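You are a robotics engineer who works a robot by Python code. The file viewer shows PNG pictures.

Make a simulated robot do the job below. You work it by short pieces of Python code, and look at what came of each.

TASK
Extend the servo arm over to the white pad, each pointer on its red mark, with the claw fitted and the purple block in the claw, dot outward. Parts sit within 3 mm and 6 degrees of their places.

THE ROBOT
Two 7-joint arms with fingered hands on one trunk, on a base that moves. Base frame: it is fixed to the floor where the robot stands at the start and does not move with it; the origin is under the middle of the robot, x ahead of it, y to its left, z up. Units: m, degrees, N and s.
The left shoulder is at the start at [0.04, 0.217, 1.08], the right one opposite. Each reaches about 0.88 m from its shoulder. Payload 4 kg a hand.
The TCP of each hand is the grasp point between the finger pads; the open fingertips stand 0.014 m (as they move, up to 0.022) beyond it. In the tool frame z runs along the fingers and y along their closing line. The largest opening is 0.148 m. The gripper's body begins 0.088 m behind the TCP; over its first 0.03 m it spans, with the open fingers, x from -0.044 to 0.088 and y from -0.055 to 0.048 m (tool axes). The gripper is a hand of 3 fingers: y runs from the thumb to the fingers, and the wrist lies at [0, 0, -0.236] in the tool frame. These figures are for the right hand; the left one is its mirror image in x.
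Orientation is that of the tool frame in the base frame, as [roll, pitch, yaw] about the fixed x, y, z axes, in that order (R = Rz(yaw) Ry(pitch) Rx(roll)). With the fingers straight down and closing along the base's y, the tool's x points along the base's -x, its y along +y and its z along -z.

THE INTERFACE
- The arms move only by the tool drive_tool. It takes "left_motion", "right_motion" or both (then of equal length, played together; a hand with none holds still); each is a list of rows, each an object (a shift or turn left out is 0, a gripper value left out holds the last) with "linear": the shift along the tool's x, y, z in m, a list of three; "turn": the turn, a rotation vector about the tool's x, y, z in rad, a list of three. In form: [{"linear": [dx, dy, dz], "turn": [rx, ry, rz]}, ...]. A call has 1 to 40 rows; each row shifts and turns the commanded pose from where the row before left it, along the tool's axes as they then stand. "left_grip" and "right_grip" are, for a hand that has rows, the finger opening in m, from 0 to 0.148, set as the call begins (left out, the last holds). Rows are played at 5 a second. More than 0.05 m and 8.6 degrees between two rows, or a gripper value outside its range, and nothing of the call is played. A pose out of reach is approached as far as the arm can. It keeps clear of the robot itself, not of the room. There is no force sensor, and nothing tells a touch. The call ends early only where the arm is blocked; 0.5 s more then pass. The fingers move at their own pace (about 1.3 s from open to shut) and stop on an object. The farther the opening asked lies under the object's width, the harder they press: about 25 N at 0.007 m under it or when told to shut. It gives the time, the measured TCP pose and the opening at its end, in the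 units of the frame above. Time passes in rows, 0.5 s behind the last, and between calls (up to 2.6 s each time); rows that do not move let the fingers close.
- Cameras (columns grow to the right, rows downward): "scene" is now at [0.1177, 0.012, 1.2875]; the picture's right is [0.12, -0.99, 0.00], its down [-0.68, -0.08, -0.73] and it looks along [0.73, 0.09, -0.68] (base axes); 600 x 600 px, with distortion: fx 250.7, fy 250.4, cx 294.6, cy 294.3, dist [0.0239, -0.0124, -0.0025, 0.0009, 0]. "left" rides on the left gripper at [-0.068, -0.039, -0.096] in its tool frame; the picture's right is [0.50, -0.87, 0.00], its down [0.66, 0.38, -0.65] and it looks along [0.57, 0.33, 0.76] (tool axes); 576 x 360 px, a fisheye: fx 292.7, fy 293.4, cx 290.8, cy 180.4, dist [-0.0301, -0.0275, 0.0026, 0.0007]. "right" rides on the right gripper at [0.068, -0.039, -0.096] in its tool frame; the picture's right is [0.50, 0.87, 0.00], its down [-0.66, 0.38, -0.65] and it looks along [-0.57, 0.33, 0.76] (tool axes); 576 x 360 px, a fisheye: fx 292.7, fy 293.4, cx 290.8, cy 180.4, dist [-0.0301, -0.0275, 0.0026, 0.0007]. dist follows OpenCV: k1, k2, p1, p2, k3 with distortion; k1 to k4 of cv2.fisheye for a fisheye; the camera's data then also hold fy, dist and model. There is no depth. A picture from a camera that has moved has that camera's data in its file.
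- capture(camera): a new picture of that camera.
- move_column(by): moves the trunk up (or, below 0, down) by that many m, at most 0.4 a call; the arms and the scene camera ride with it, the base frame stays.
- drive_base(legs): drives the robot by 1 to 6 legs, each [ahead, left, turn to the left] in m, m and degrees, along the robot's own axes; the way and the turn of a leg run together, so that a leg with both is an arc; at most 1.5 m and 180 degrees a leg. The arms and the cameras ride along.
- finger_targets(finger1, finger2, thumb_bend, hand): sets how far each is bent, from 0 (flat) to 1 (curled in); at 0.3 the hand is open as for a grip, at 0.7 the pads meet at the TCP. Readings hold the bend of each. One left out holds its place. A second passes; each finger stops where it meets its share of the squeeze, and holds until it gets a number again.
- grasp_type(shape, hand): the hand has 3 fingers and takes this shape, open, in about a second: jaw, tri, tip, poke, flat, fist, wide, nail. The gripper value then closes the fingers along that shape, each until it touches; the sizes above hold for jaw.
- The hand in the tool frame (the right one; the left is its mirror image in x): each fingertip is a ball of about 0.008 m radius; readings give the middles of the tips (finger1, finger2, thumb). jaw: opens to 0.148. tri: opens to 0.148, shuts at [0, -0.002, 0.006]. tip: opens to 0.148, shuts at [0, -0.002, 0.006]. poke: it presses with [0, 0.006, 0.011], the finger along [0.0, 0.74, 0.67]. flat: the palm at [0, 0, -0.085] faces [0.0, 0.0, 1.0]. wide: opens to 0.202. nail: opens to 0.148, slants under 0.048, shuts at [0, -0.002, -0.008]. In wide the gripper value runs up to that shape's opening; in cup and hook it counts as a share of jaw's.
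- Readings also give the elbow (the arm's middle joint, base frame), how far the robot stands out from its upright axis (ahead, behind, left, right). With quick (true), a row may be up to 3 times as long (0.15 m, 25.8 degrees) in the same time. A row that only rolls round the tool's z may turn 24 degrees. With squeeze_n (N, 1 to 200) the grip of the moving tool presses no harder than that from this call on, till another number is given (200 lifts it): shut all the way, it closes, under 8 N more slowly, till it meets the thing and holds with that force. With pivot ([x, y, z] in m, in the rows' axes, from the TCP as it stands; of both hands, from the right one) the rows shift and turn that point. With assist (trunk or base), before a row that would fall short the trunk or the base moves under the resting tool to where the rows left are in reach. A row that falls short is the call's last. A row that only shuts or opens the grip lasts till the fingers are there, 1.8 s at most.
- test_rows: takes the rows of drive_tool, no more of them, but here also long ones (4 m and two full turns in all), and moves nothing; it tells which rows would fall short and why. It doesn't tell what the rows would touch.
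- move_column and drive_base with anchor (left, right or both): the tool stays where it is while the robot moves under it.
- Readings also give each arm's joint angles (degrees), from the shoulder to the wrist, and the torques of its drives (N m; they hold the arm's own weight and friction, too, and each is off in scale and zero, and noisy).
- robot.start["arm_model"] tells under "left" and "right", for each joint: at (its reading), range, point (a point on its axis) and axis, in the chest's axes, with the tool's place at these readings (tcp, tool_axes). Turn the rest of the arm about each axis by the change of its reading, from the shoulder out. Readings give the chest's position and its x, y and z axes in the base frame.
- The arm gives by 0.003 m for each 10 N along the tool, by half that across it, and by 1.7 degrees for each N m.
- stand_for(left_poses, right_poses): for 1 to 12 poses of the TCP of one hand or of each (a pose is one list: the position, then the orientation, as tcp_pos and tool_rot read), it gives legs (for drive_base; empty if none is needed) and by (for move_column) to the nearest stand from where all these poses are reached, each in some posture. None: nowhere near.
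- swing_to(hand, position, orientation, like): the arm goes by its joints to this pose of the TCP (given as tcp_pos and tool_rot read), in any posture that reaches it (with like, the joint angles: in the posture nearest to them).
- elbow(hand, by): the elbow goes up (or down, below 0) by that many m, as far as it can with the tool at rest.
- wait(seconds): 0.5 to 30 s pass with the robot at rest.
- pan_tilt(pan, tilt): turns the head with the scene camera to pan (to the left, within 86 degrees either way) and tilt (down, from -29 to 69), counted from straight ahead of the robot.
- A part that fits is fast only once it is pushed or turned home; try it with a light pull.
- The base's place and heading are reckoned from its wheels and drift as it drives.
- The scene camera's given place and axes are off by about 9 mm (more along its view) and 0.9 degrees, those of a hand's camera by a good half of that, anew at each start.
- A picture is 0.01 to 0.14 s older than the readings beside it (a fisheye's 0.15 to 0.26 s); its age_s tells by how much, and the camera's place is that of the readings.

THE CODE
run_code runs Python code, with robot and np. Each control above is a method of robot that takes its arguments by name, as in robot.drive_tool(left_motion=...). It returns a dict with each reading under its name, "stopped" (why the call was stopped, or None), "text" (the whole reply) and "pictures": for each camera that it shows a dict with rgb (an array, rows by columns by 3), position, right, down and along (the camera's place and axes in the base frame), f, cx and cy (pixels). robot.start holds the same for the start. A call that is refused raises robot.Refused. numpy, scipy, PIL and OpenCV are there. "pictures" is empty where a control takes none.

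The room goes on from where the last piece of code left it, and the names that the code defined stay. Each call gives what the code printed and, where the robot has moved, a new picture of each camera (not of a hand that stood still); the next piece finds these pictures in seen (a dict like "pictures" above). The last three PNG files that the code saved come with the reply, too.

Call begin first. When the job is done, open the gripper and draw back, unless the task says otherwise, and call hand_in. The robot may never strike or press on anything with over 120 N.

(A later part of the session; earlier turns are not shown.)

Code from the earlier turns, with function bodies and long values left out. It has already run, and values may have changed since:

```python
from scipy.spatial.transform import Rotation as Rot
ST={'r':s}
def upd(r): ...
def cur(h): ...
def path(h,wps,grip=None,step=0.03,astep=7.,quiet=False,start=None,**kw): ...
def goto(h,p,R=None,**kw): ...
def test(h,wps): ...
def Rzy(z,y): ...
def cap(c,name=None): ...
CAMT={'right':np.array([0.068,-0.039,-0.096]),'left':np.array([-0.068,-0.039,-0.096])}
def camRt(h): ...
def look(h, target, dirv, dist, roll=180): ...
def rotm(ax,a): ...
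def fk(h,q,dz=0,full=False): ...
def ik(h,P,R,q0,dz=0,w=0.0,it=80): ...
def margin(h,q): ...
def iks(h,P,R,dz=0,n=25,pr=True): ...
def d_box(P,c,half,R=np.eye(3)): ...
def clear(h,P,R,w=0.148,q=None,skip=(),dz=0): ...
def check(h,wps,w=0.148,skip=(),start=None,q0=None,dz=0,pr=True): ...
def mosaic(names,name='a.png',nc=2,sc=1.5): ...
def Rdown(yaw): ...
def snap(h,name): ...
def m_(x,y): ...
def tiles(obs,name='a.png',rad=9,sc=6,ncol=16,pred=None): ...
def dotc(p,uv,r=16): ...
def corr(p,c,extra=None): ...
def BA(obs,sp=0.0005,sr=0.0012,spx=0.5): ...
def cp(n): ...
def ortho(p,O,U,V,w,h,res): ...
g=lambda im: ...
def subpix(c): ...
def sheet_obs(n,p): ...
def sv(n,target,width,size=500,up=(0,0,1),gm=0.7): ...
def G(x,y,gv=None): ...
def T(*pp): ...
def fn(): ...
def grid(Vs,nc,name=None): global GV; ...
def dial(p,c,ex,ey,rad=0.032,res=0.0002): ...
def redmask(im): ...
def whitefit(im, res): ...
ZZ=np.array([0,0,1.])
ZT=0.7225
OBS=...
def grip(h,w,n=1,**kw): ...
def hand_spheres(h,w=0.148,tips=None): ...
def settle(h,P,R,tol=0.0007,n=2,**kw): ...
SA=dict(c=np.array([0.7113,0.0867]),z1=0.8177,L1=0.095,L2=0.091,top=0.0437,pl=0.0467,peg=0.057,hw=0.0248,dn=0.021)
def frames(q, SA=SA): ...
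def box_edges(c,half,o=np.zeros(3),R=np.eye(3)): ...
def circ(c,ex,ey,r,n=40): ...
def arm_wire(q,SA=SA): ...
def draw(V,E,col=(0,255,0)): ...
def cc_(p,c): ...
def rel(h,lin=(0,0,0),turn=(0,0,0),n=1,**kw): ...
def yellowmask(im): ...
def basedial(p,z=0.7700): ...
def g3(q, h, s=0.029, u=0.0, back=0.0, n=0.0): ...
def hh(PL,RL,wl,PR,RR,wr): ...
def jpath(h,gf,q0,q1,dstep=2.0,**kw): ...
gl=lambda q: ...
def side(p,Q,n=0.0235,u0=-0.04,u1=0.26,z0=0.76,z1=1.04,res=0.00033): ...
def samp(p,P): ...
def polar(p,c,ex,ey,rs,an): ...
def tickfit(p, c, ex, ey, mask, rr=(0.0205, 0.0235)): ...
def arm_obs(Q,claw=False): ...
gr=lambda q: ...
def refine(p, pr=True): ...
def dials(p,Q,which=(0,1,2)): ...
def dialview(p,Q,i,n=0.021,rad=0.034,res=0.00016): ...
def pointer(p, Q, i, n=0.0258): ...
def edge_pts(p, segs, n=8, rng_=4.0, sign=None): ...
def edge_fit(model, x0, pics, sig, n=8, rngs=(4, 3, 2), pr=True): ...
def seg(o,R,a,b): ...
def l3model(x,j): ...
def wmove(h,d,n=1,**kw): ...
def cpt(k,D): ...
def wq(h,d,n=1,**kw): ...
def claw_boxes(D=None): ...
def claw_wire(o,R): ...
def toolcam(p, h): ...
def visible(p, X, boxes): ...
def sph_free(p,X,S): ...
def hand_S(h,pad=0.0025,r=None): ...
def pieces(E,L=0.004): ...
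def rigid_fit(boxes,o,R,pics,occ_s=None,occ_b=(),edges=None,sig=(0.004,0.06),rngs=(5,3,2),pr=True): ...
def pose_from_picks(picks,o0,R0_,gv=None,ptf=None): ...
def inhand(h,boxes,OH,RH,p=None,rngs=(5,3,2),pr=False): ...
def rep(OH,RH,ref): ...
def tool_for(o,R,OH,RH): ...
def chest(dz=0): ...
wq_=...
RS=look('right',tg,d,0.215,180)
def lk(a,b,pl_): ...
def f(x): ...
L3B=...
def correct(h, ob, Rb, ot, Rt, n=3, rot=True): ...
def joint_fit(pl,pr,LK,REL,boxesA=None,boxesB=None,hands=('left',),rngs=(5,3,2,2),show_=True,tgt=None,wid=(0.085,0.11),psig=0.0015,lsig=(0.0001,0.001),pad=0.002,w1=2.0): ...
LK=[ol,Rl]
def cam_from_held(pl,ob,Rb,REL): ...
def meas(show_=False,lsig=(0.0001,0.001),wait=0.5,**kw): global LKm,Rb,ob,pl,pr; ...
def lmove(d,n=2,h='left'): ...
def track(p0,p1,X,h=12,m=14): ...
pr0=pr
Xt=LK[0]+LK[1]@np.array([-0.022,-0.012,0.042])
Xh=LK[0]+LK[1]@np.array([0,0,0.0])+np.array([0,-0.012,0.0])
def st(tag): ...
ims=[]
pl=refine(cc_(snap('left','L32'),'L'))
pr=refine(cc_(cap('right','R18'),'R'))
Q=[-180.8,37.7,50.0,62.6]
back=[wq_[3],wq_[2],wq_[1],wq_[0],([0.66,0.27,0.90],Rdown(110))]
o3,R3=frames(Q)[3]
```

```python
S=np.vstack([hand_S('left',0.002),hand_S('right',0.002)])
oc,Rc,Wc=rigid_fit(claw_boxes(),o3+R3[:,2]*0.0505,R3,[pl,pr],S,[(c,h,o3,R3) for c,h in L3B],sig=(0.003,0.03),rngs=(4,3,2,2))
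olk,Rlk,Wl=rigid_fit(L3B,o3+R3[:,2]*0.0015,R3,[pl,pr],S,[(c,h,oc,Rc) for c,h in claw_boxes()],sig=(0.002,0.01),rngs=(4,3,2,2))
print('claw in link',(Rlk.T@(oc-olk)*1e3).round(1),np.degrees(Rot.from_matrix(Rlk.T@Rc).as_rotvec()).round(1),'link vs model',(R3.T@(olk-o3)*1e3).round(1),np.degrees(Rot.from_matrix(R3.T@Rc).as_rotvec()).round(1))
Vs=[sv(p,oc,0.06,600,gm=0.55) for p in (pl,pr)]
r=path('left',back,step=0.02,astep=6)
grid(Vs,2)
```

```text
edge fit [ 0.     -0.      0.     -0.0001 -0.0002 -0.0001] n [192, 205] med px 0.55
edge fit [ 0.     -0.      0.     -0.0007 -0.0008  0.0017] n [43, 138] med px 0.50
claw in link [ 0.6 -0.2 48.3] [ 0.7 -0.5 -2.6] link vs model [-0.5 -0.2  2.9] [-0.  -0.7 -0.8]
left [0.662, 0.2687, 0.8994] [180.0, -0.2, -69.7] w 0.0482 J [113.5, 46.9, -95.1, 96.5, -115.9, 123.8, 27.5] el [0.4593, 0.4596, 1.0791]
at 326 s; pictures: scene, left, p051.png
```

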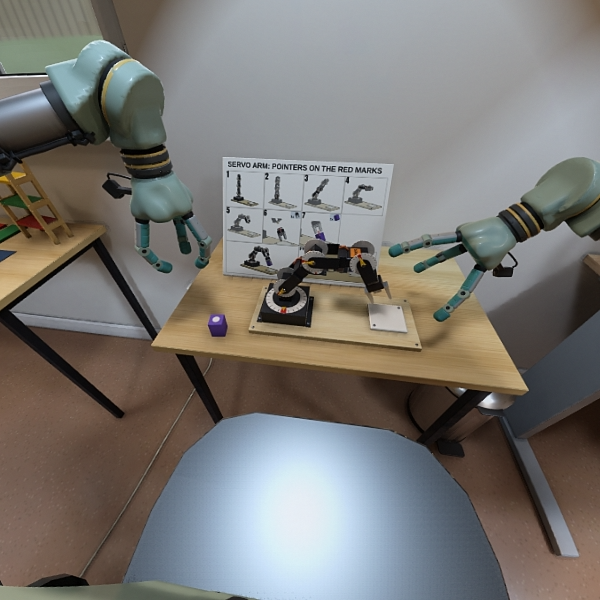

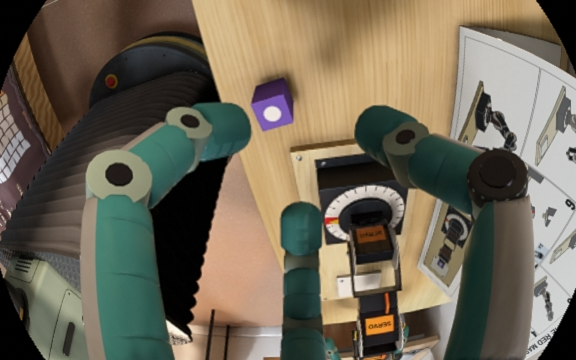

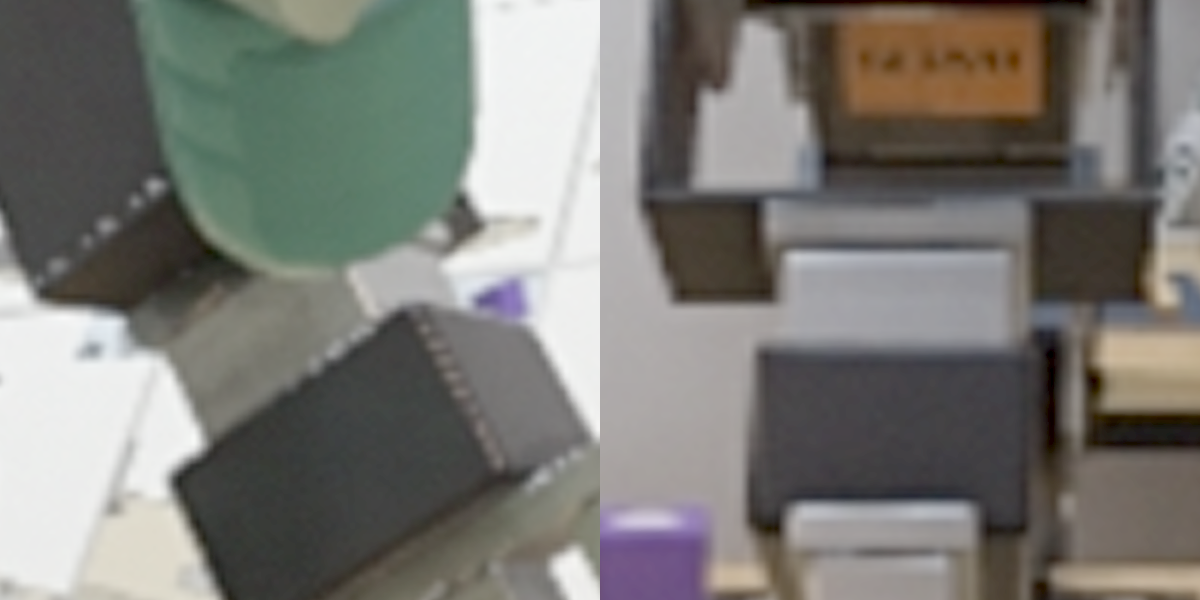

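```python
Q=[-180.6,38.3,50.5,61.5];arm_obs(Q,claw=True)
BB=[(np.zeros(3),np.array([0.0145,0.0145,0.0203]))]
BO=np.array([0.6347,0.229,0.7425]);BR=rotm([0,0,1],np.radians(8))
pl=refine(cc_(snap('left','L33'),'L'))
def hand_spheres2(h,rs):
    S=[]
    for an,r in zip((30,150,-90),rs):
        d=np.array([np.cos(np.radians(an)),np.sin(np.radians(an)),0]);b=np.array([0.033,-0.092]);t=np.array([r,0.006])
        L=np.linalg.norm(t-b);e=(t-b)/L;hh_=np.sqrt(max(0.0565**2-(L/2)**2,0));kn=(b+t)/2+hh_*np.array([e[1],-e[0]])
        for u in np.linspace(0,1,5):q=b+(kn-b)*u;S.append(np.r_[d[:2]*q[0],q[1],0.011])
        for u in np.linspace(0,1,6)[1:]:q=kn+(t-kn)*u;S.append(np.r_[d[:2]*q[0],q[1],0.0095])
    sx=1 if h=='right' else -1
    S+= [np.r_[0,0,-0.125,0.046],np.r_[0,0,-0.16,0.04],np.r_[0,0,-0.2,0.042],np.r_[0,0,-0.24,0.055],np.r_[CAMT[h]+[sx*0.004,-0.002,-0.01],0.024]]
    return np.array(S)
def hand_spheres(h,w=0.148,tips=None):
    return hand_spheres2(h,w if np.ndim(w) else [w/2+0.008]*3)
PW=(0.0115,0.0115,0.042)
YC=0.00575-0.008-0.0145   # block centre on the tool's y
d1,d2=BR[:,0],BR[:,1]
for sg in (1,-1):
    Rk=Rzy(-d2-ZZ,sg*d1);Pk=BO+d2*0.003-Rk.apply([0,YC,0.006]);Rl_=Rk*Rot.from_euler('z',180,degrees=True);Pl_=np.array([0.635,0.25,0.7365+0.003])-Rl_.apply([0,YC,0.006])
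    print('sg',sg,clear('left',Pk,Rk,PW,skip=('block',)),clear('left',Pl_,Rl_,PW,skip=('block',)));iks('left',Pk,Rk,n=6);print();iks('left',Pl_,Rl_,n=6)
t=np.radians(15);Rr=Rzy(d2*np.sin(t)-ZZ*np.cos(t),-d1);Pr_=np.array([0.635,0.25,0.7365])-Rr.apply([0,YC,0.006]);print(clear('right',Pr_,Rr,PW,skip=('block','table')));iks('right',Pr_,Rr,n=8)
o3,R3=frames(Q)[3];a3=R3[:,2]
Rin=Rzy(R3[:,1]*np.cos(t)+a3*np.sin(t),-R3[:,0])
for s_ in (0.142,0.110):
    Pin=o3+a3*s_-Rin.apply([0,YC,0.006]);print(Pin,clear('right',Pin,Rin,PW,skip=('l3',)));iks('right',Pin,Rin,n=8)
```

```text
refine 6 [-0.6 -0.2 -0. ] [0.11 0.16 0.11] rms 0.29
sg 1 ('table', 0.003) ('table', 0.0)
  q [ 108.   -9.  128.  101.  -52. -120.  -35.] margin 14 elbow [0.56 0.18 1.07]
  q [108.  -9. 128. 100.  47. 120.  63.] margin 14 elbow [0.56 0.18 1.07]

  q [ 64.  70. -69. 106. -82.  72.  12.] margin 38 elbow [0.35 0.55 0.92]
  q [  35.   58.  -25.  106.  133.  -97. -110.] margin 31 elbow [0.35 0.52 0.83]
  q [ 112.   -4.  132.  106.  -61. -112.  134.] margin 15 elbow [0.56 0.21 1.09]
  q [ -49.  146.   -6.  106. -129.  -50.  140.] margin 1 elbow [0.46 0.42 1.15]
sg -1 ('table', 0.003) ('table', 0.0)
  q [ 65.  69. -69. 108. -84.  70.  17.] margin 36 elbow [0.36 0.55 0.92]
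  q [-52. 128.  18. 108. -16.  38. -22.] margin 14 elbow [0.41 0.5  1.1 ]
  q [ 113.   -7.  133.  108.  -61. -111.  134.] margin 14 elbow [0.55 0.19 1.1 ]

  q [ 107.   -6.  127.   98.  -52. -121.  -35.] margin 17 elbow [0.56 0.2  1.07]
  q [-52. 139.   7.  98.   7.  49. 132.] margin 8 elbow [0.45 0.45 1.12]
('l1', 0.019)
  q [  93.  -17.  -97.   63. -103.   84.   47.] margin 6 elbow [ 0.55 -0.08  0.99]
  q [  83.  -17.  -81.   63.  115. -100.  -78.] margin 6 elbow [ 0.55 -0.08  0.94]
  q [  82.  -18.  -79.   63. -129.  102.   40.] margin 5 elbow [ 0.55 -0.08  0.94]
[ 0.7257 -0.1369  0.7746] ('pad', 0.015)
  q [ 64.  39. -49.  84. 132. -98.  68.] margin 32 elbow [ 0.49 -0.43  0.86]
  q [ 112.   37. -137.   84.  -26.   53.  165.] margin 7 elbow [ 0.5  -0.42  1.07]
  q [  76.   44.  -73.   84.  -88.   82. -170.] margin 2 elbow [ 0.49 -0.45  0.91]
[ 0.7259 -0.1211  0.8024] ('l2', 0.026)
  q [ 67.  38. -51.  85. 133. -98.  72.] margin 31 elbow [ 0.5  -0.42  0.88]
  q [ 116.   34. -139.   85.  -22.   53.  166.] margin 6 elbow [ 0.5  -0.41  1.09]
  q [ 112.  -20.  132.   85.  -48. -120.  -14.] margin 3 elbow [ 0.54 -0.12  1.09]
at 327 s; pictures: scene
```

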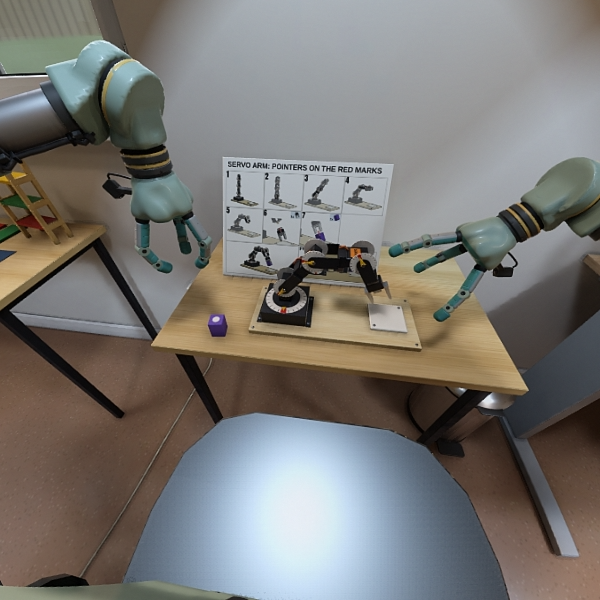

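```python
def rollpath(P0,R0_,P1,az0,az1,tilt,roll,mids):
    # waypoints with azimuth and roll changing evenly along the given positions
    out=[];n=len(mids)
    for i,P in enumerate(mids):
        u=(i+1)/n;out.append((np.array(P,float),Rot.from_euler('z',(az1-az0)*u,degrees=True)*R0_*Rot.from_euler('z',roll*u,degrees=True)))
    return out
az0=-82
for sg in (1,-1):
  Rk=Rzy(-d2-ZZ,sg*d1);Pk=BO+d2*0.003-Rk.apply([0,YC,0.006])
  for q7 in ((17,) if sg==-1 else (-163,165)):
    q0,e=ik('left',Pk,Rk,[65,69,-69,108,-84,70,q7]);print('sg',sg,q0.round(0),round(e,4))
    for roll in (180,-180):
      for az1 in (-60,-40):
        mids=[(0.63,0.22,0.80),(0.62,0.15,0.83),(0.615,0.05,0.84),(0.615,-0.06,0.84),(0.625,-0.17,0.82),(0.645,-0.26,0.78)]
        w_=rollpath(Pk,Rk,None,az0,az1,45,roll,mids);q=q0;em=0;mm=99
        p_,R_=Pk,Rk;cm=('',9)
        for P,R in w_:
            for u in (0.33,0.66,1):
                pp=p_+(P-p_)*u;RR=R_*Rot.from_rotvec((R_.inv()*R).as_rotvec()*u);q,e=ik('left',pp,RR,q,w=0.15,it=20);em=max(em,e);mm=min(mm,margin('left',q));c=clear('left',pp,RR,PW,q,('block',));cm=min(cm,c,key=lambda c:c[1])
            p_,R_=P,R
        print('   roll',roll,'az',az1,q.round(0),'err %.3f'%em,'min margin %.0f'%mm,cm)
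```

```text
sg 1 [  67.   65.  -69.  100.  -84.   74. -168.] 0.0
   roll 180 az -60 [ 123.  -19. -134.   95. -150.   16. -160.] err 0.077 min margin 1 ('l3', 0.007)
   roll 180 az -40 [ 124.  -22. -129.   96. -136.   39. -167.] err 0.029 min margin 1 ('table', 0.022)
   roll -180 az -60 [  86.   -3.  -91.   95. -144.   66.  120.] err 0.000 min margin 17 ('l2', -0.002)
   roll -180 az -40 [  91.  -10.  -96.   96. -157.   81.  144.] err 0.000 min margin 7 ('l3', 0.013)
sg 1 [ 117.   57. -143.  100.  -36.   47.  171.] 0.0002
   roll 180 az -60 [  87.   -3.  -92.   95. -143.   65.  121.] err 0.014 min margin 1 ('l3', 0.007)
   roll 180 az -40 [ 93. -10. -98.  96.  70. -79.  11.] err 0.078 min margin 1 ('table', 0.022)
   roll -180 az -60 [ 121.  -17. -130.  104.  163.   33.  171.] err 0.343 min margin 1 ('l2', -0.002)
   roll -180 az -40 [ 77. -10. -81. 102. 163. 101. 123.] err 0.375 min margin 1 ('l3', 0.013)
sg -1 [ 65.  69. -69. 108. -84.  70.  17.] 0.0
   roll 180 az -60 [  97.   -5. -103.   95. -136.   52.  -45.] err 0.000 min margin 18 ('l3', 0.015)
   roll 180 az -40 [ 105.  -13. -110.   96. -145.   64.  -17.] err 0.000 min margin 10 ('table', 0.02)
   roll -180 az -60 [  23.  -22.  -29.  118. -163.  115.  171.] err 0.331 min margin 1 ('l1', 0.021)
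   roll -180 az -40 [  -2.  -22.  -33.  134. -163.  106.  171.] err 0.440 min margin 1 ('table', 0.022)
at 327 s; pictures: none, as the robot has not moved
```

```python
r=path('right',[(RS[0]+[0,-0.07,0.05],RS[1]),([0.70,-0.36,0.98],RS[1])])
Rk=Rzy(-d2-ZZ,-d1);Pk=BO+d2*0.003-Rk.apply([0,YC,0.006]);zk=Rk.apply([0,0,1]);yk=Rk.apply([0,1,0])
r=upd(robot.finger_targets(finger1=0.672,finger2=0.672,thumb_bend=0.45,hand='left'))
check('left',[(Pk-zk*0.06+yk*0.004,Rk),(Pk+yk*0.004,Rk)],w=(0.0115,0.0115,0.055),skip=())
r=goto('left',Pk-zk*0.06+yk*0.004,Rk,step=0.02);settle('left',Pk-zk*0.06+yk*0.004,Rk,n=1);print(ST['r']['left_fingertips'],ST['r']['left_bend'])
pl=refine(cc_(snap('left','L34'),'L'))
o,Rc,W=rigid_fit(BB,BO,BR,[pl,refine(cp('L33'))],hand_S('left'),sig=(0.002,0.02),rngs=(3,2,2));print(o-BO,np.degrees(Rot.from_matrix(Rc@BR.T).as_rotvec()))
grid([draw(sv(pl,BO,0.09,600),W[0])],1)
```

```text
right [0.6998, -0.3609, 0.9791] [153.8, 37.1, -127.1] w 0.1482 J [105.8, 52.7, -80.8, 52.0, -101.7, 138.6, -8.4] el [0.4422, -0.4891, 1.045]
0 [0.607 0.275 0.789] clear ('block', 0.03) ikerr 0.0000 q [ 77.  75. -77. 107. -77.  75.  10.] m 37
1 [0.613 0.233 0.747] clear ('block', 0.002) ikerr 0.0000 q [ 70.  70. -77. 109. -81.  67.  17.] m 35
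left [0.6053, 0.2794, 0.7891] [179.7, -44.7, -81.9] w 0.0473 J [75.4, 75.5, -75.0, 107.7, -77.9, 76.6, 10.0] el [0.3271, 0.5619, 0.9529]
left [0.6088, 0.2739, 0.7903] [-179.5, -45.3, -82.4] w 0.0473 J [75.2, 75.0, -74.8, 107.9, -77.7, 75.6, 10.5] el [0.3335, 0.5613, 0.9528]
[[-0.0119, 0.0074, 0.0061], [0.0117, 0.0057, 0.006], [-0.0002, -0.0536, 0.0057]] [0.67, 0.67, 0.45]
refine 5 [-0.8  0.3  0.1] [-0.05 -0.03  0.04] rms 0.17
refine 6 [-0.6 -0.2 -0. ] [0.11 0.16 0.11] rms 0.29
edge fit [-0.     -0.     -0.     -0.      0.      0.0001] n [93, 93] med px 0.37
[-0.0005 -0.0004 -0.0002] [ 0.07   -0.0112 -0.4576]
at 335 s; pictures: scene, right, left, p052.png
```

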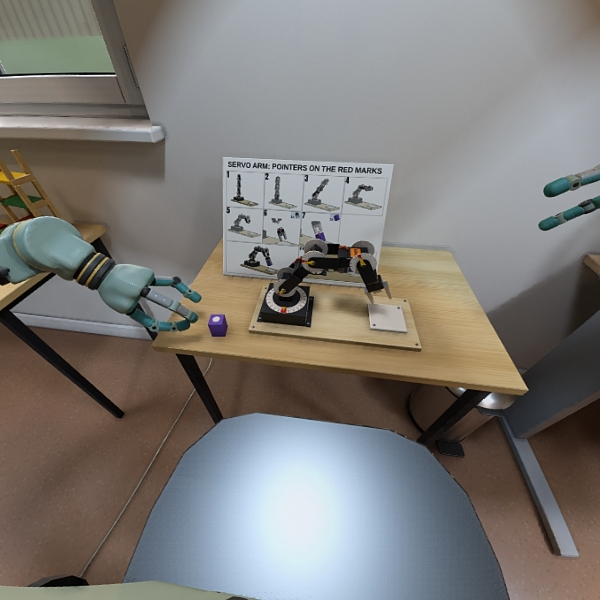

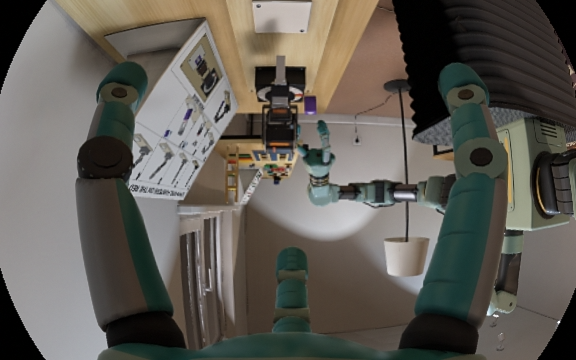

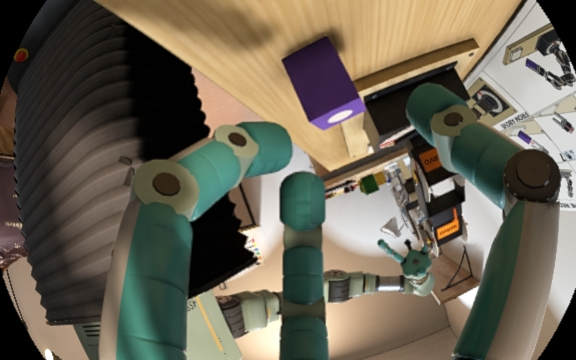

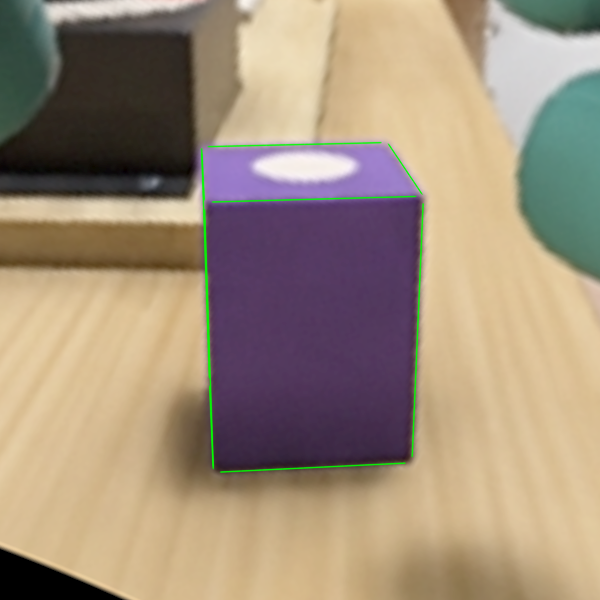

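```python
BO,BR=o,Rc;d1,d2=BR[:,0].copy(),BR[:,1].copy();d1[2]=d2[2]=0
Rk=Rzy(-d2-ZZ,-d1);Pk=BO+d2*0.0025+[0,0,0.001]-Rk.apply([0,YC,0.006]);yk=Rk.apply([0,1,0])
r=upd(robot.finger_targets(finger1=0.686,finger2=0.686,thumb_bend=0.47,hand='left'))
r=goto('left',Pk+yk*0.004,Rk,step=0.008);print(Pk,r['left_fingertips'])
pl=refine(cc_(snap('left','L35'),'L'))
P,R=cur('left');OB,RB,p,W,o,Rc=inhand('left',BB,R.inv().apply(BO-P),R.as_matrix().T@BR,rngs=(5,3,2));print((OB*1e3).round(1),RB.round(2))
ps=cc_(cap('scene'),'S');grid([draw(sv(p,BO,0.09,600),W),sv(ps,BO,0.12,600)],2)
```

```text
left [0.6127, 0.2325, 0.7482] [-179.9, -44.7, -82.7] w 0.0422 J [68.5, 70.0, -75.2, 110.1, -81.9, 66.8, 16.8] el [0.3555, 0.5451, 0.9344]
[0.6167 0.2331 0.7476] [[-0.01, 0.0059, 0.0061], [0.0095, 0.0058, 0.0061], [0.0001, -0.0511, 0.0062]]
refine: too few 1
[ -0.5 -23.3   8.7] [[-0.01 -0.71  0.71]
 [-1.    0.   -0.01]
 [ 0.   -0.71 -0.71]]
at 338 s; pictures: scene, left, p053.png
```

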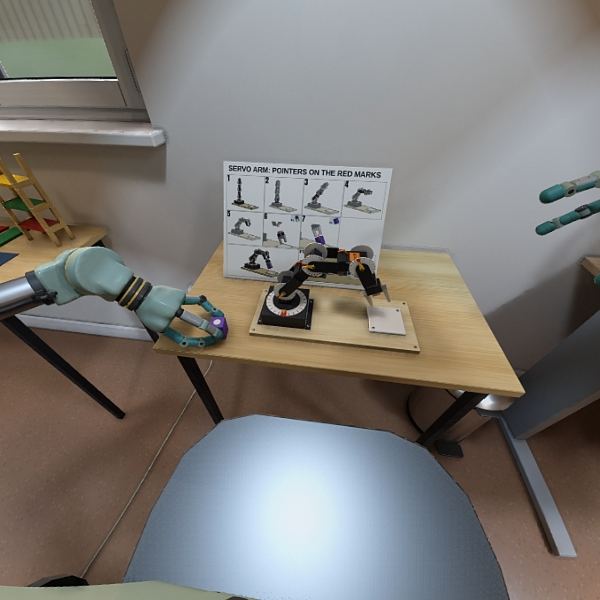

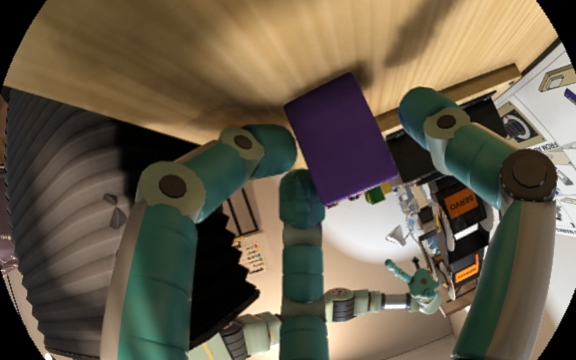

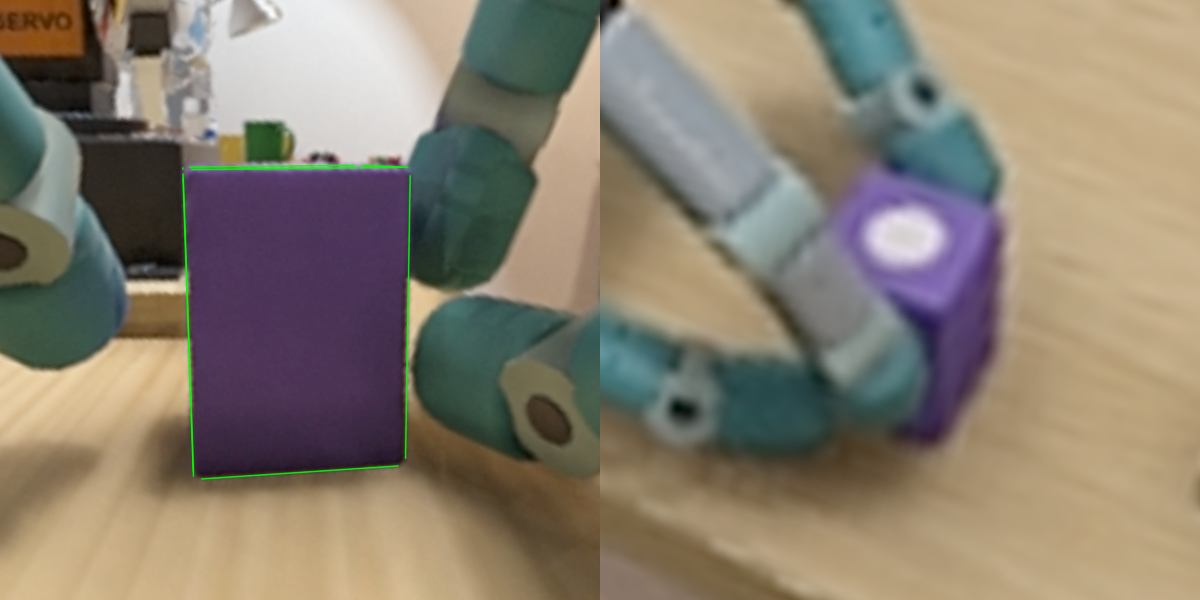

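```python
r=rel('left',lin=(-0.001,-0.0045,0),n=3,squeeze_n=10)
r=upd(robot.finger_targets(thumb_bend=0.72,hand='left'));upd(robot.wait(seconds=1.0));print(ST['r']['left_fingertips'],ST['r']['left_bend'])
def repb(OB,RB,ref,h='left'): print('  in hand',(OB*1e3).round(1),np.degrees(Rot.from_matrix(RB@ref.T).as_rotvec()).round(1),ST['r'][h+'_fingertips'])
RB0=RB.copy();OB=OB+[0.001,0.0055,0];Vs=[]
OB,RB,p,W,o,Rc=inhand('left',BB,OB,RB,rngs=(6,3,2));repb(OB,RB,RB0);Vs.append(draw(sv(p,o,0.09,500),W))
r=wmove('left',[0,0,0.006],n=3)
for t_ in (1,5):
    upd(robot.wait(seconds=t_));OB,RB,p,W,o,Rc=inhand('left',BB,OB,RB);repb(OB,RB,RB0);Vs.append(draw(sv(p,o,0.09,500),W))
grid(Vs,3)
```

```text
left [0.6175, 0.2326, 0.7469] [-179.9, -44.7, -82.7] w 0.0422 J [68.6, 69.4, -75.2, 109.1, -81.9, 67.2, 16.3] el [0.3554, 0.548, 0.9342]
[[-0.0101, 0.0067, 0.0071], [0.0098, 0.0065, 0.006], [0.0004, -0.0344, 0.0107]] [0.68, 0.68, 0.61]
  in hand [  1.5 -16.    7.2] [-2.2 -0.4  0.3] [[-0.0101, 0.0067, 0.0071], [0.0098, 0.0065, 0.006], [0.0004, -0.0344, 0.0107]]
left [0.6175, 0.2319, 0.7538] [-180.0, -44.6, -82.8] w 0.0275 J [69.3, 69.5, -74.9, 109.3, -81.9, 67.9, 16.7] el [0.3584, 0.5458, 0.9373]
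  in hand [ -0.9 -17.5   6.8] [-2.4 -0.7  0.9] [[-0.0101, 0.0067, 0.0071], [0.009, 0.0072, 0.0053], [0.0004, -0.0344, 0.0107]]
  in hand [ -0.6 -17.3   7.1] [-2.3 -0.4  1.4] [[-0.0101, 0.0067, 0.0071], [0.009, 0.0072, 0.0053], [0.0004, -0.0344, 0.0107]]
at 348 s; pictures: scene, left, p054.png
```

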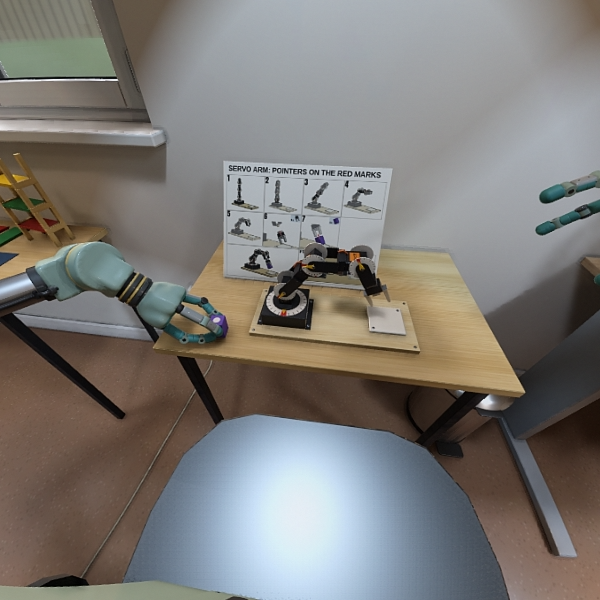

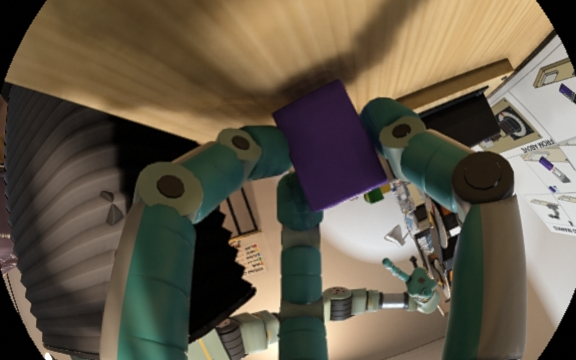

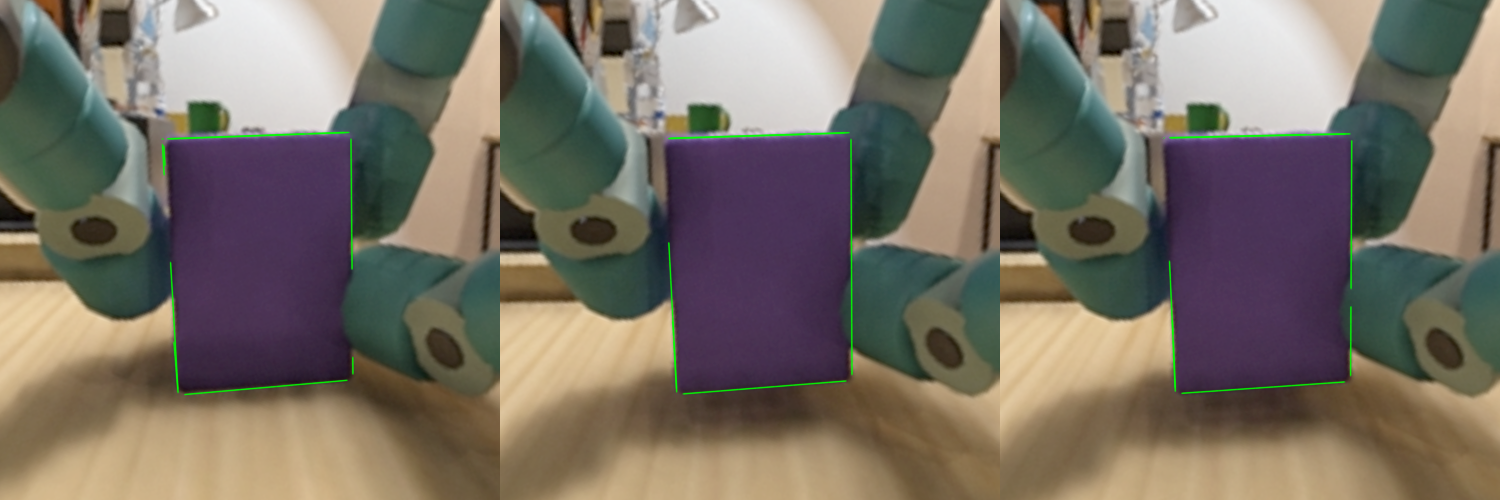

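```python
r=wmove('left',[0,0,0.015],n=1);r=wmove('left',[0,0,-0.012],n=1);r=wmove('left',[0.0,0.01,0.012],n=1);r=wmove('left',[0,-0.01,0.01],n=1)
OB,RB,p,W,o,Rc=inhand('left',BB,OB,RB);repb(OB,RB,RB0)
PW=(0.0115,0.0115,0.036)
Rk_=cur('left')[1];az1=-55
mids=[(0.622,0.22,0.80),(0.618,0.15,0.815),(0.612,0.05,0.825),(0.612,-0.06,0.825),(0.618,-0.17,0.81),(0.635,-0.26,0.78)]
w_=rollpath(None,Rk,None,-82.5,az1,45,180,mids)
# exact end orientation: block lying flat
Rb_end=w_[-1][1].as_matrix()@RB;print(Rb_end.round(3))
k=np.abs(Rb_end[2]).argmax();v=Rb_end[:,k]*np.sign(Rb_end[2,k]);fix=Rot.from_rotvec(np.cross(v,ZZ));Rend=fix*w_[-1][1];print(np.degrees(fix.as_rotvec()))
BP=np.array([0.655,-0.265,ZT+0.0145]);Pend=BP-Rend.apply(OB);w_[-1]=(Pend+[0,0,0.035],Rend);print(Pend)
check('left',w_+[(Pend,Rend)],w=PW,skip=('block',));test('left',w_+[(Pend,Rend)])
```

```text
left [0.6172, 0.2336, 0.7675] [-179.9, -44.6, -82.7] w 0.0275 J [70.9, 69.9, -74.1, 109.7, -81.9, 69.8, 17.4] el [0.3577, 0.5515, 0.9385]
left [0.6159, 0.2326, 0.7569] [-180.0, -44.7, -82.7] w 0.0275 J [69.5, 69.7, -74.5, 109.5, -81.9, 68.5, 16.9] el [0.3575, 0.5503, 0.9382]
left [0.6177, 0.2421, 0.7697] [-179.9, -44.6, -82.7] w 0.0275 J [70.7, 70.7, -73.8, 108.8, -81.2, 70.9, 15.2] el [0.3508, 0.552, 0.9433]
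left [0.6167, 0.2323, 0.7777] [-180.0, -44.6, -82.7] w 0.0275 J [71.8, 69.9, -73.4, 110.0, -82.1, 71.2, 18.1] el [0.3582, 0.5502, 0.9476]
  in hand [  0.7 -17.6   6. ] [-2.3 -0.4  1.1] [[-0.0101, 0.0067, 0.0071], [0.009, 0.0072, 0.0053], [0.0004, -0.0344, 0.0107]]
[[-0.804 -0.035 -0.594]
 [-0.594 -0.016  0.804]
 [-0.037  0.999 -0.008]]
[-0.8916  1.9804  0.    ]
[ 0.6674 -0.2518  0.7411]
0 [0.622 0.22  0.8  ] clear ('table', 0.04) ikerr 0.0000 q [ 72.  69. -70. 113. -85.  70.  -2.] m 31
1 [0.618 0.15  0.815] clear ('sarm', 0.035) ikerr 0.0000 q [ 75.  63. -71. 122. -97.  64.  -6.] m 22
2 [0.612 0.05  0.825] clear ('sarm', 0.035) ikerr 0.0000 q [  83.   49.  -79.  129. -116.   62.   -4.] m 15
3 [ 0.612 -0.06   0.825] clear ('l1', 0.015) ikerr 0.0000 q [  91.   29.  -89.  126. -134.   63.   -5.] m 18
4 [ 0.618 -0.17   0.81 ] clear ('l3', 0.023) ikerr 0.0000 q [  96.   10.  -98.  115. -143.   62.  -15.] m 21
5 [ 0.667 -0.252  0.776] clear ('pad', 0.027) ikerr 0.0000 q [  95.   -4. -104.   92. -136.   52.  -43.] m 19
6 [ 0.667 -0.252  0.741] clear ('board', -0.005) ikerr 0.0000 q [  90.   -4. -104.   91. -142.   52.  -43.] m 19
every row is in reach
left fingertips at the last pose, as now bent (base frame): [[0.681, -0.256, 0.746], [0.672, -0.244, 0.733], [0.645, -0.276, 0.738]]
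at 351 s; pictures: scene, left
```

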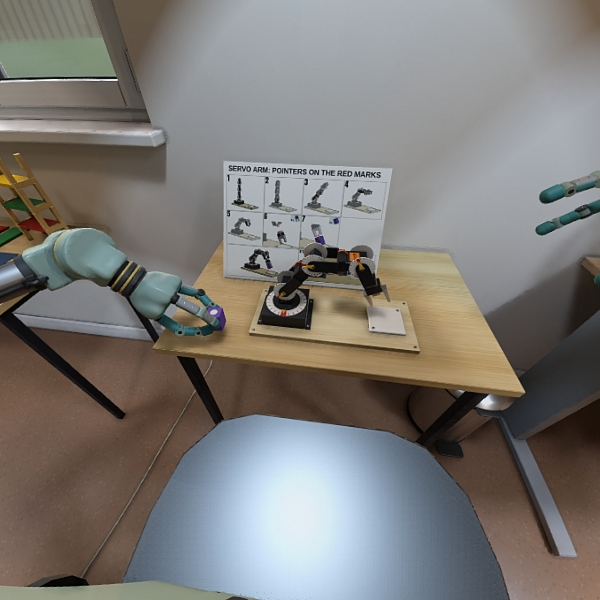

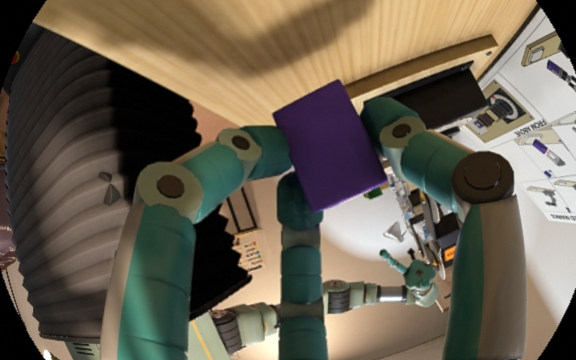

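```python
BP=np.array([0.655,-0.292,ZT+0.0145]);Pend=BP-Rend.apply(OB);w_[-1]=(Pend+[0,0,0.03],Rend);w_[-2]=(np.array([0.618,-0.18,0.81]),w_[-2][1])
check('left',w_[-2:]+[(Pend,Rend)],w=PW,skip=('block',),start=w_[-3],q0=[91,29,-89,126,-134,63,-5]);print(hh(*w_[-1],PW,*cur('right'),0.148))
r=path('left',w_[:3],step=0.015,astep=5)
OB,RB,p,W,o,Rc=inhand('left',BB,OB,RB);repb(OB,RB,RB0)
test('left',w_[3:]+[(Pend,Rend)])
```

```text
0 [ 0.618 -0.18   0.81 ] clear ('l3', 0.023) ikerr 0.0000 q [  97.    8.  -99.  113. -142.   61.  -15.] m 22
1 [ 0.667 -0.279  0.771] clear ('board', 0.027) ikerr 0.0000 q [  95.   -9. -104.   86. -135.   51.  -43.] m 14
2 [ 0.667 -0.279  0.741] clear ('table', -0.002) ikerr 0.0000 q [  90.   -9. -104.   85. -139.   51.  -43.] m 14
0.084
left [0.6133, 0.0508, 0.8269] [-134.7, -0.1, -158.4] w 0.0275 J [81.0, 48.9, -76.1, 129.3, -117.2, 64.1, -3.9] el [0.4672, 0.4742, 0.9501]
  in hand [ -0.3 -16.8   4.7] [-1.9 -2.1  1.7] [[-0.0101, 0.0067, 0.0071], [0.009, 0.0072, 0.0053], [0.0004, -0.0344, 0.0107]]
every row is in reach
left fingertips at the last pose, as now bent (base frame): [[0.679, -0.284, 0.743], [0.67, -0.272, 0.729], [0.642, -0.304, 0.734]]
at 356 s; pictures: scene, left
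```

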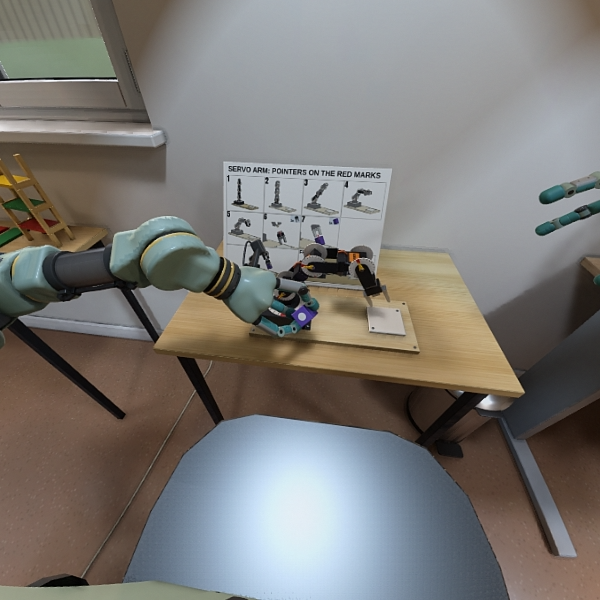

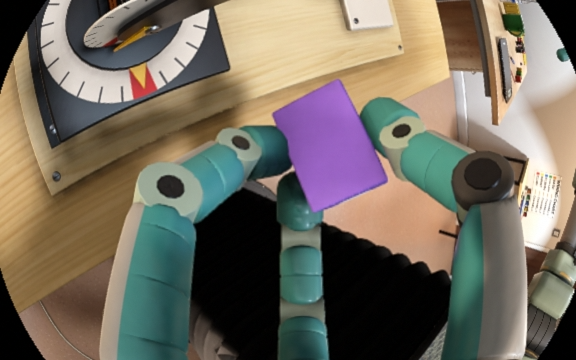

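```python
r=path('left',w_[3:],step=0.015,astep=5)
OB,RB,p,W,o,Rc=inhand('left',BB,np.array([0,-0.017,0.0068]),RB);repb(OB,RB,RB0);print(o,Rc.round(3))
ps=cc_(cap('scene'),'S');grid([draw(sv(p,o,0.12,500),W),sv(ps,[0.68,-0.15,0.8],0.4,500)],2)
```

```text
left [0.6661, -0.2786, 0.7705] [-177.0, 44.5, 127.2] w 0.0275 J [92.3, -7.9, -100.9, 88.0, -138.4, 55.0, -45.8] el [0.5663, 0.1367, 0.994]
  in hand [ -2.3 -18.8   2.7] [ 6.6  2.4 -3.7] [[-0.0101, 0.0067, 0.0071], [0.009, 0.0072, 0.0053], [0.0004, -0.0344, 0.0107]]
[ 0.6527 -0.2923  0.7709] [[-0.819  0.166 -0.549]
 [-0.548  0.054  0.835]
 [ 0.168  0.985  0.047]]
at 361 s; pictures: scene, left, p055.png
```

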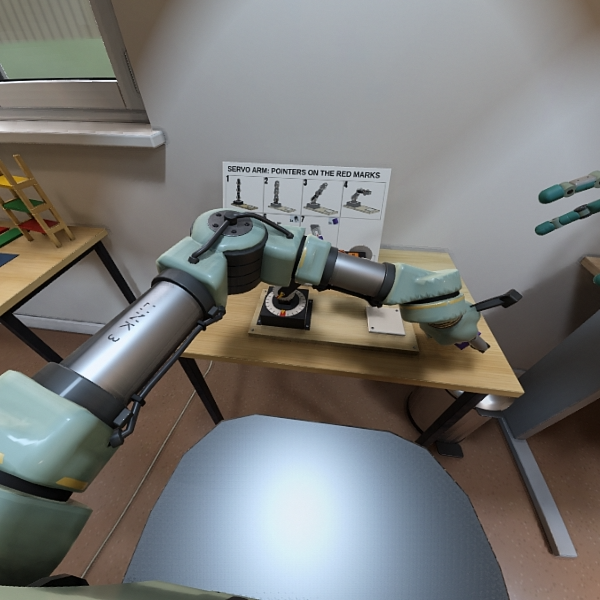

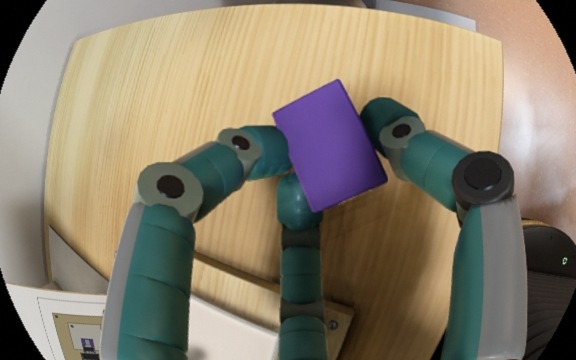

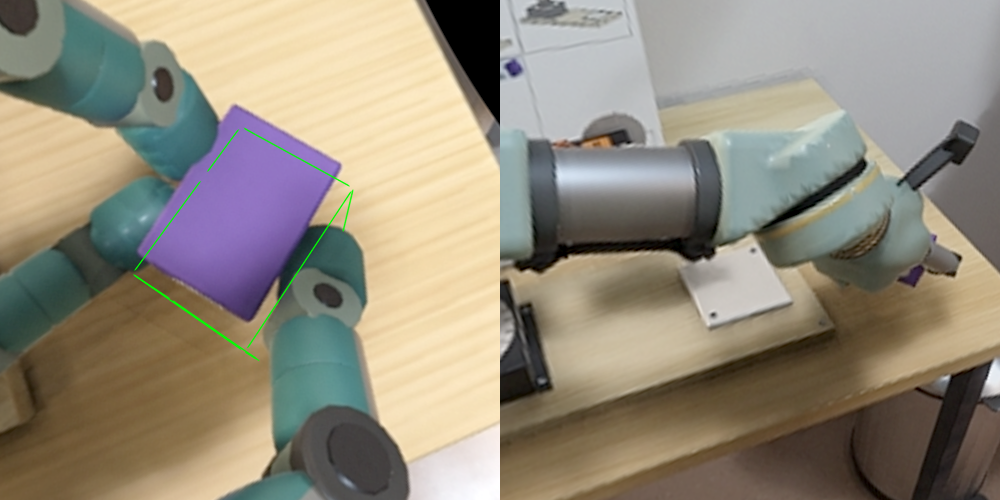

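```python
r=wmove('left',[0,0,-0.024],n=5);ims=[cap('left')['rgb']]
r=wmove('left',[0,0,-0.0055],n=4);print(r['left_joint torques'],r['left_fingertips']);ims.append(cap('left')['rgb'])
r=upd(robot.finger_targets(thumb_bend=0.46,hand='left'));upd(robot.wait(seconds=0.7));ims.append(cap('left')['rgb'])
r=rel('left',lin=(0,0.006,0),n=2);ims.append(cap('left')['rgb'])
grid([i[40:280,150:450] for i in ims],4)
```

```text
left [0.6645, -0.2782, 0.7458] [-176.8, 44.5, 127.2] w 0.0275 J [89.5, -8.0, -102.3, 87.4, -141.4, 54.0, -44.5] el [0.568, 0.1365, 0.9746]
left [0.666, -0.278, 0.7416] [-176.8, 44.7, 127.2] w 0.0275 J [88.9, -7.9, -102.4, 87.1, -141.9, 53.6, -44.4] el [0.5674, 0.1346, 0.9721]
[17.03, -1.16, 5.64, -0.55, -0.4, 0.18, 0.28] [[-0.01, 0.0058, 0.0056], [0.009, 0.0072, 0.0053], [-0.0003, -0.0343, 0.0095]]
left [0.671, -0.2734, 0.7404] [-177.1, 44.5, 127.2] w 0.055 J [88.9, -7.5, -102.6, 86.7, -141.1, 53.1, -45.2] el [0.5665, 0.1396, 0.9702]
at 367 s; pictures: scene, left, p056.png
```

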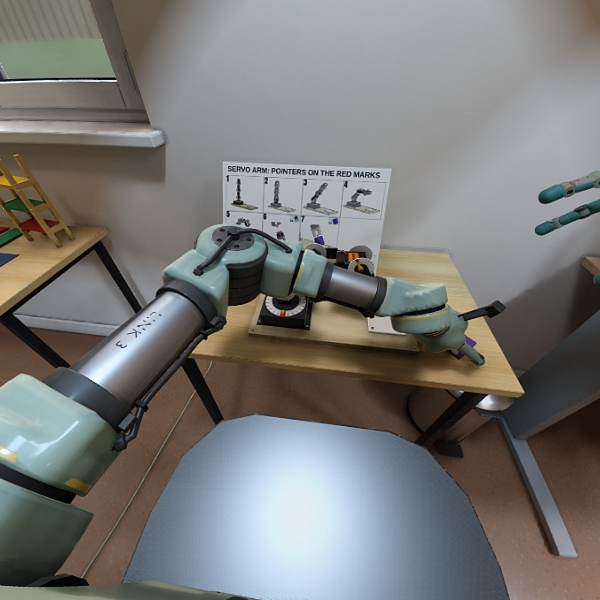

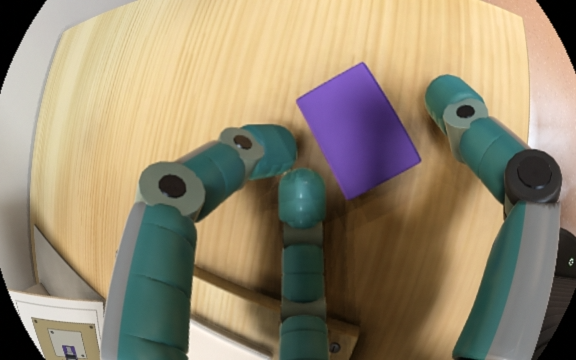

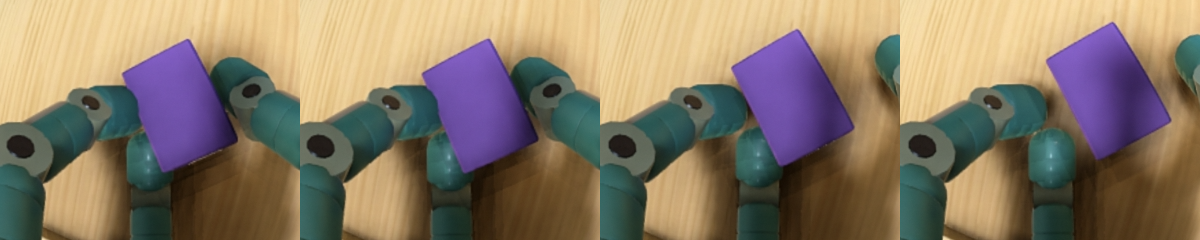

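```python
r=rel('left',lin=(0,0,-0.05),n=5);snap('left','L36')
del OBS['block']
tgB=o3+a3*0.122
t=np.radians(15);Rin=Rzy(R3[:,1]*np.cos(t)+a3*np.sin(t),R3[:,0]);print(Rin.as_matrix())
PW=(0.0115,0.0115,0.036)
Pin=lambda s_:o3+a3*s_-Rin.apply([0,YC,0.006])
for s_ in (0.142,0.11):print(clear('right',Pin(s_),Rin,PW,skip=('l3',)));iks('right',Pin(s_),Rin,n=5)
for az in (-10,-25):
  for el in (-0.05,-0.3):
    for roll in (130,100,70):
        d=[np.cos(np.radians(az)),np.sin(np.radians(az)),el];P,R=look('left',tgB+[0,0.025,0],d,0.215,roll)
        q,e=ik('left',P,R,[55,54,-71,130,-14,-20,95],w=0.3);print(az,el,roll,P.round(3),R.as_matrix()[:,2].round(2),clear('left',P,R,0.148,q),hh(P,R,0.148,Pin(0.142),Rin,PW),q.round(0),'%.3f'%e)
```

```text
left [0.6529, -0.2454, 0.7746] [-176.9, 44.5, 127.2] w 0.0444 J [93.4, -2.6, -101.0, 97.4, -142.3, 57.7, -41.9] el [0.5733, 0.1695, 1.0008]
[[-0.0074 -0.9999  0.0074]
 [-0.7034  0.0105  0.7108]
 [-0.7108  0.     -0.7034]]
('pad', 0.015)
  q [ 76.  48. -75.  94. -86.  75.  16.] margin 50 elbow [ 0.47 -0.47  0.92]
  q [ 115.  -16.  140.   94.  -60. -108.  150.] margin 7 elbow [ 0.54 -0.14  1.11]
('l2', 0.026)
  q [ 79.  47. -76.  95. -86.  76.  20.] margin 49 elbow [ 0.48 -0.47  0.94]
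  q [ 119.  -18.  142.   95.  -61. -108.  153.] margin 5 elbow [ 0.53 -0.13  1.13]
-10 -0.05 130 [ 0.62  -0.082  0.792] [ 0.66 -0.61 -0.44] ('table', -0.016) 0.062 [ 54.  21. -71. 136.  43. -95.  80.] 0.000
-10 -0.05 100 [ 0.62  -0.082  0.792] [ 0.65 -0.75 -0.15] ('table', -0.015) 0.06 [ 33.  24. -60. 133.  19. -58.  78.] 0.000
-10 -0.05 70 [ 0.62  -0.082  0.792] [ 0.67 -0.72  0.18] ('table', 0.006) 0.071 [ 14.  17. -47. 124.  -2. -23.  82.] 0.000
-10 -0.3 130 [ 0.623 -0.082  0.814] [ 0.53 -0.59 -0.61] ('l3', 0.007) 0.052 [ 73.  22. -77. 132.  65. -91.  93.] 0.000
-10 -0.3 100 [ 0.623 -0.082  0.814] [ 0.59 -0.74 -0.33] ('table', 0.015) 0.053 [ 43.  22. -57. 135.  43. -78.  90.] 0.000
-10 -0.3 70 [ 0.623 -0.082  0.814] [ 0.69 -0.72 -0.01] ('table', 0.036) 0.069 [ 19.  15. -45. 132.  21. -53.  88.] 0.000
-25 -0.05 130 [ 0.627 -0.059  0.792] [ 0.48 -0.76 -0.44] ('table', -0.016) 0.072 [ 61.  34. -75. 131.  48. -61.  58.] 0.000
-25 -0.05 100 [ 0.627 -0.059  0.792] [ 0.43 -0.89 -0.15] ('table', -0.015) 0.071 [ 49.  38. -72. 125.  26. -27.  71.] 0.000
-25 -0.05 70 [ 0.627 -0.059  0.792] [ 0.46 -0.87  0.18] ('table', 0.003) 0.076 [ 28.  32. -57. 117.  11.  -4.  80.] 0.000
-25 -0.3 130 [ 0.63  -0.061  0.814] [ 0.36 -0.7  -0.61] ('l2', -0.001) 0.062 [ 75.  32. -77. 127.  72. -66.  62.] 0.000
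-25 -0.3 100 [ 0.63  -0.061  0.814] [ 0.38 -0.87 -0.33] ('table', 0.015) 0.064 [ 60.  37. -72. 127.  53. -42.  73.] 0.000
-25 -0.3 70 [ 0.63  -0.061  0.814] [ 0.48 -0.88 -0.01] ('sbase', 0.016) 0.077 [ 34.  32. -54. 126.  37. -29.  83.] 0.000
at 369 s; pictures: scene, left
```

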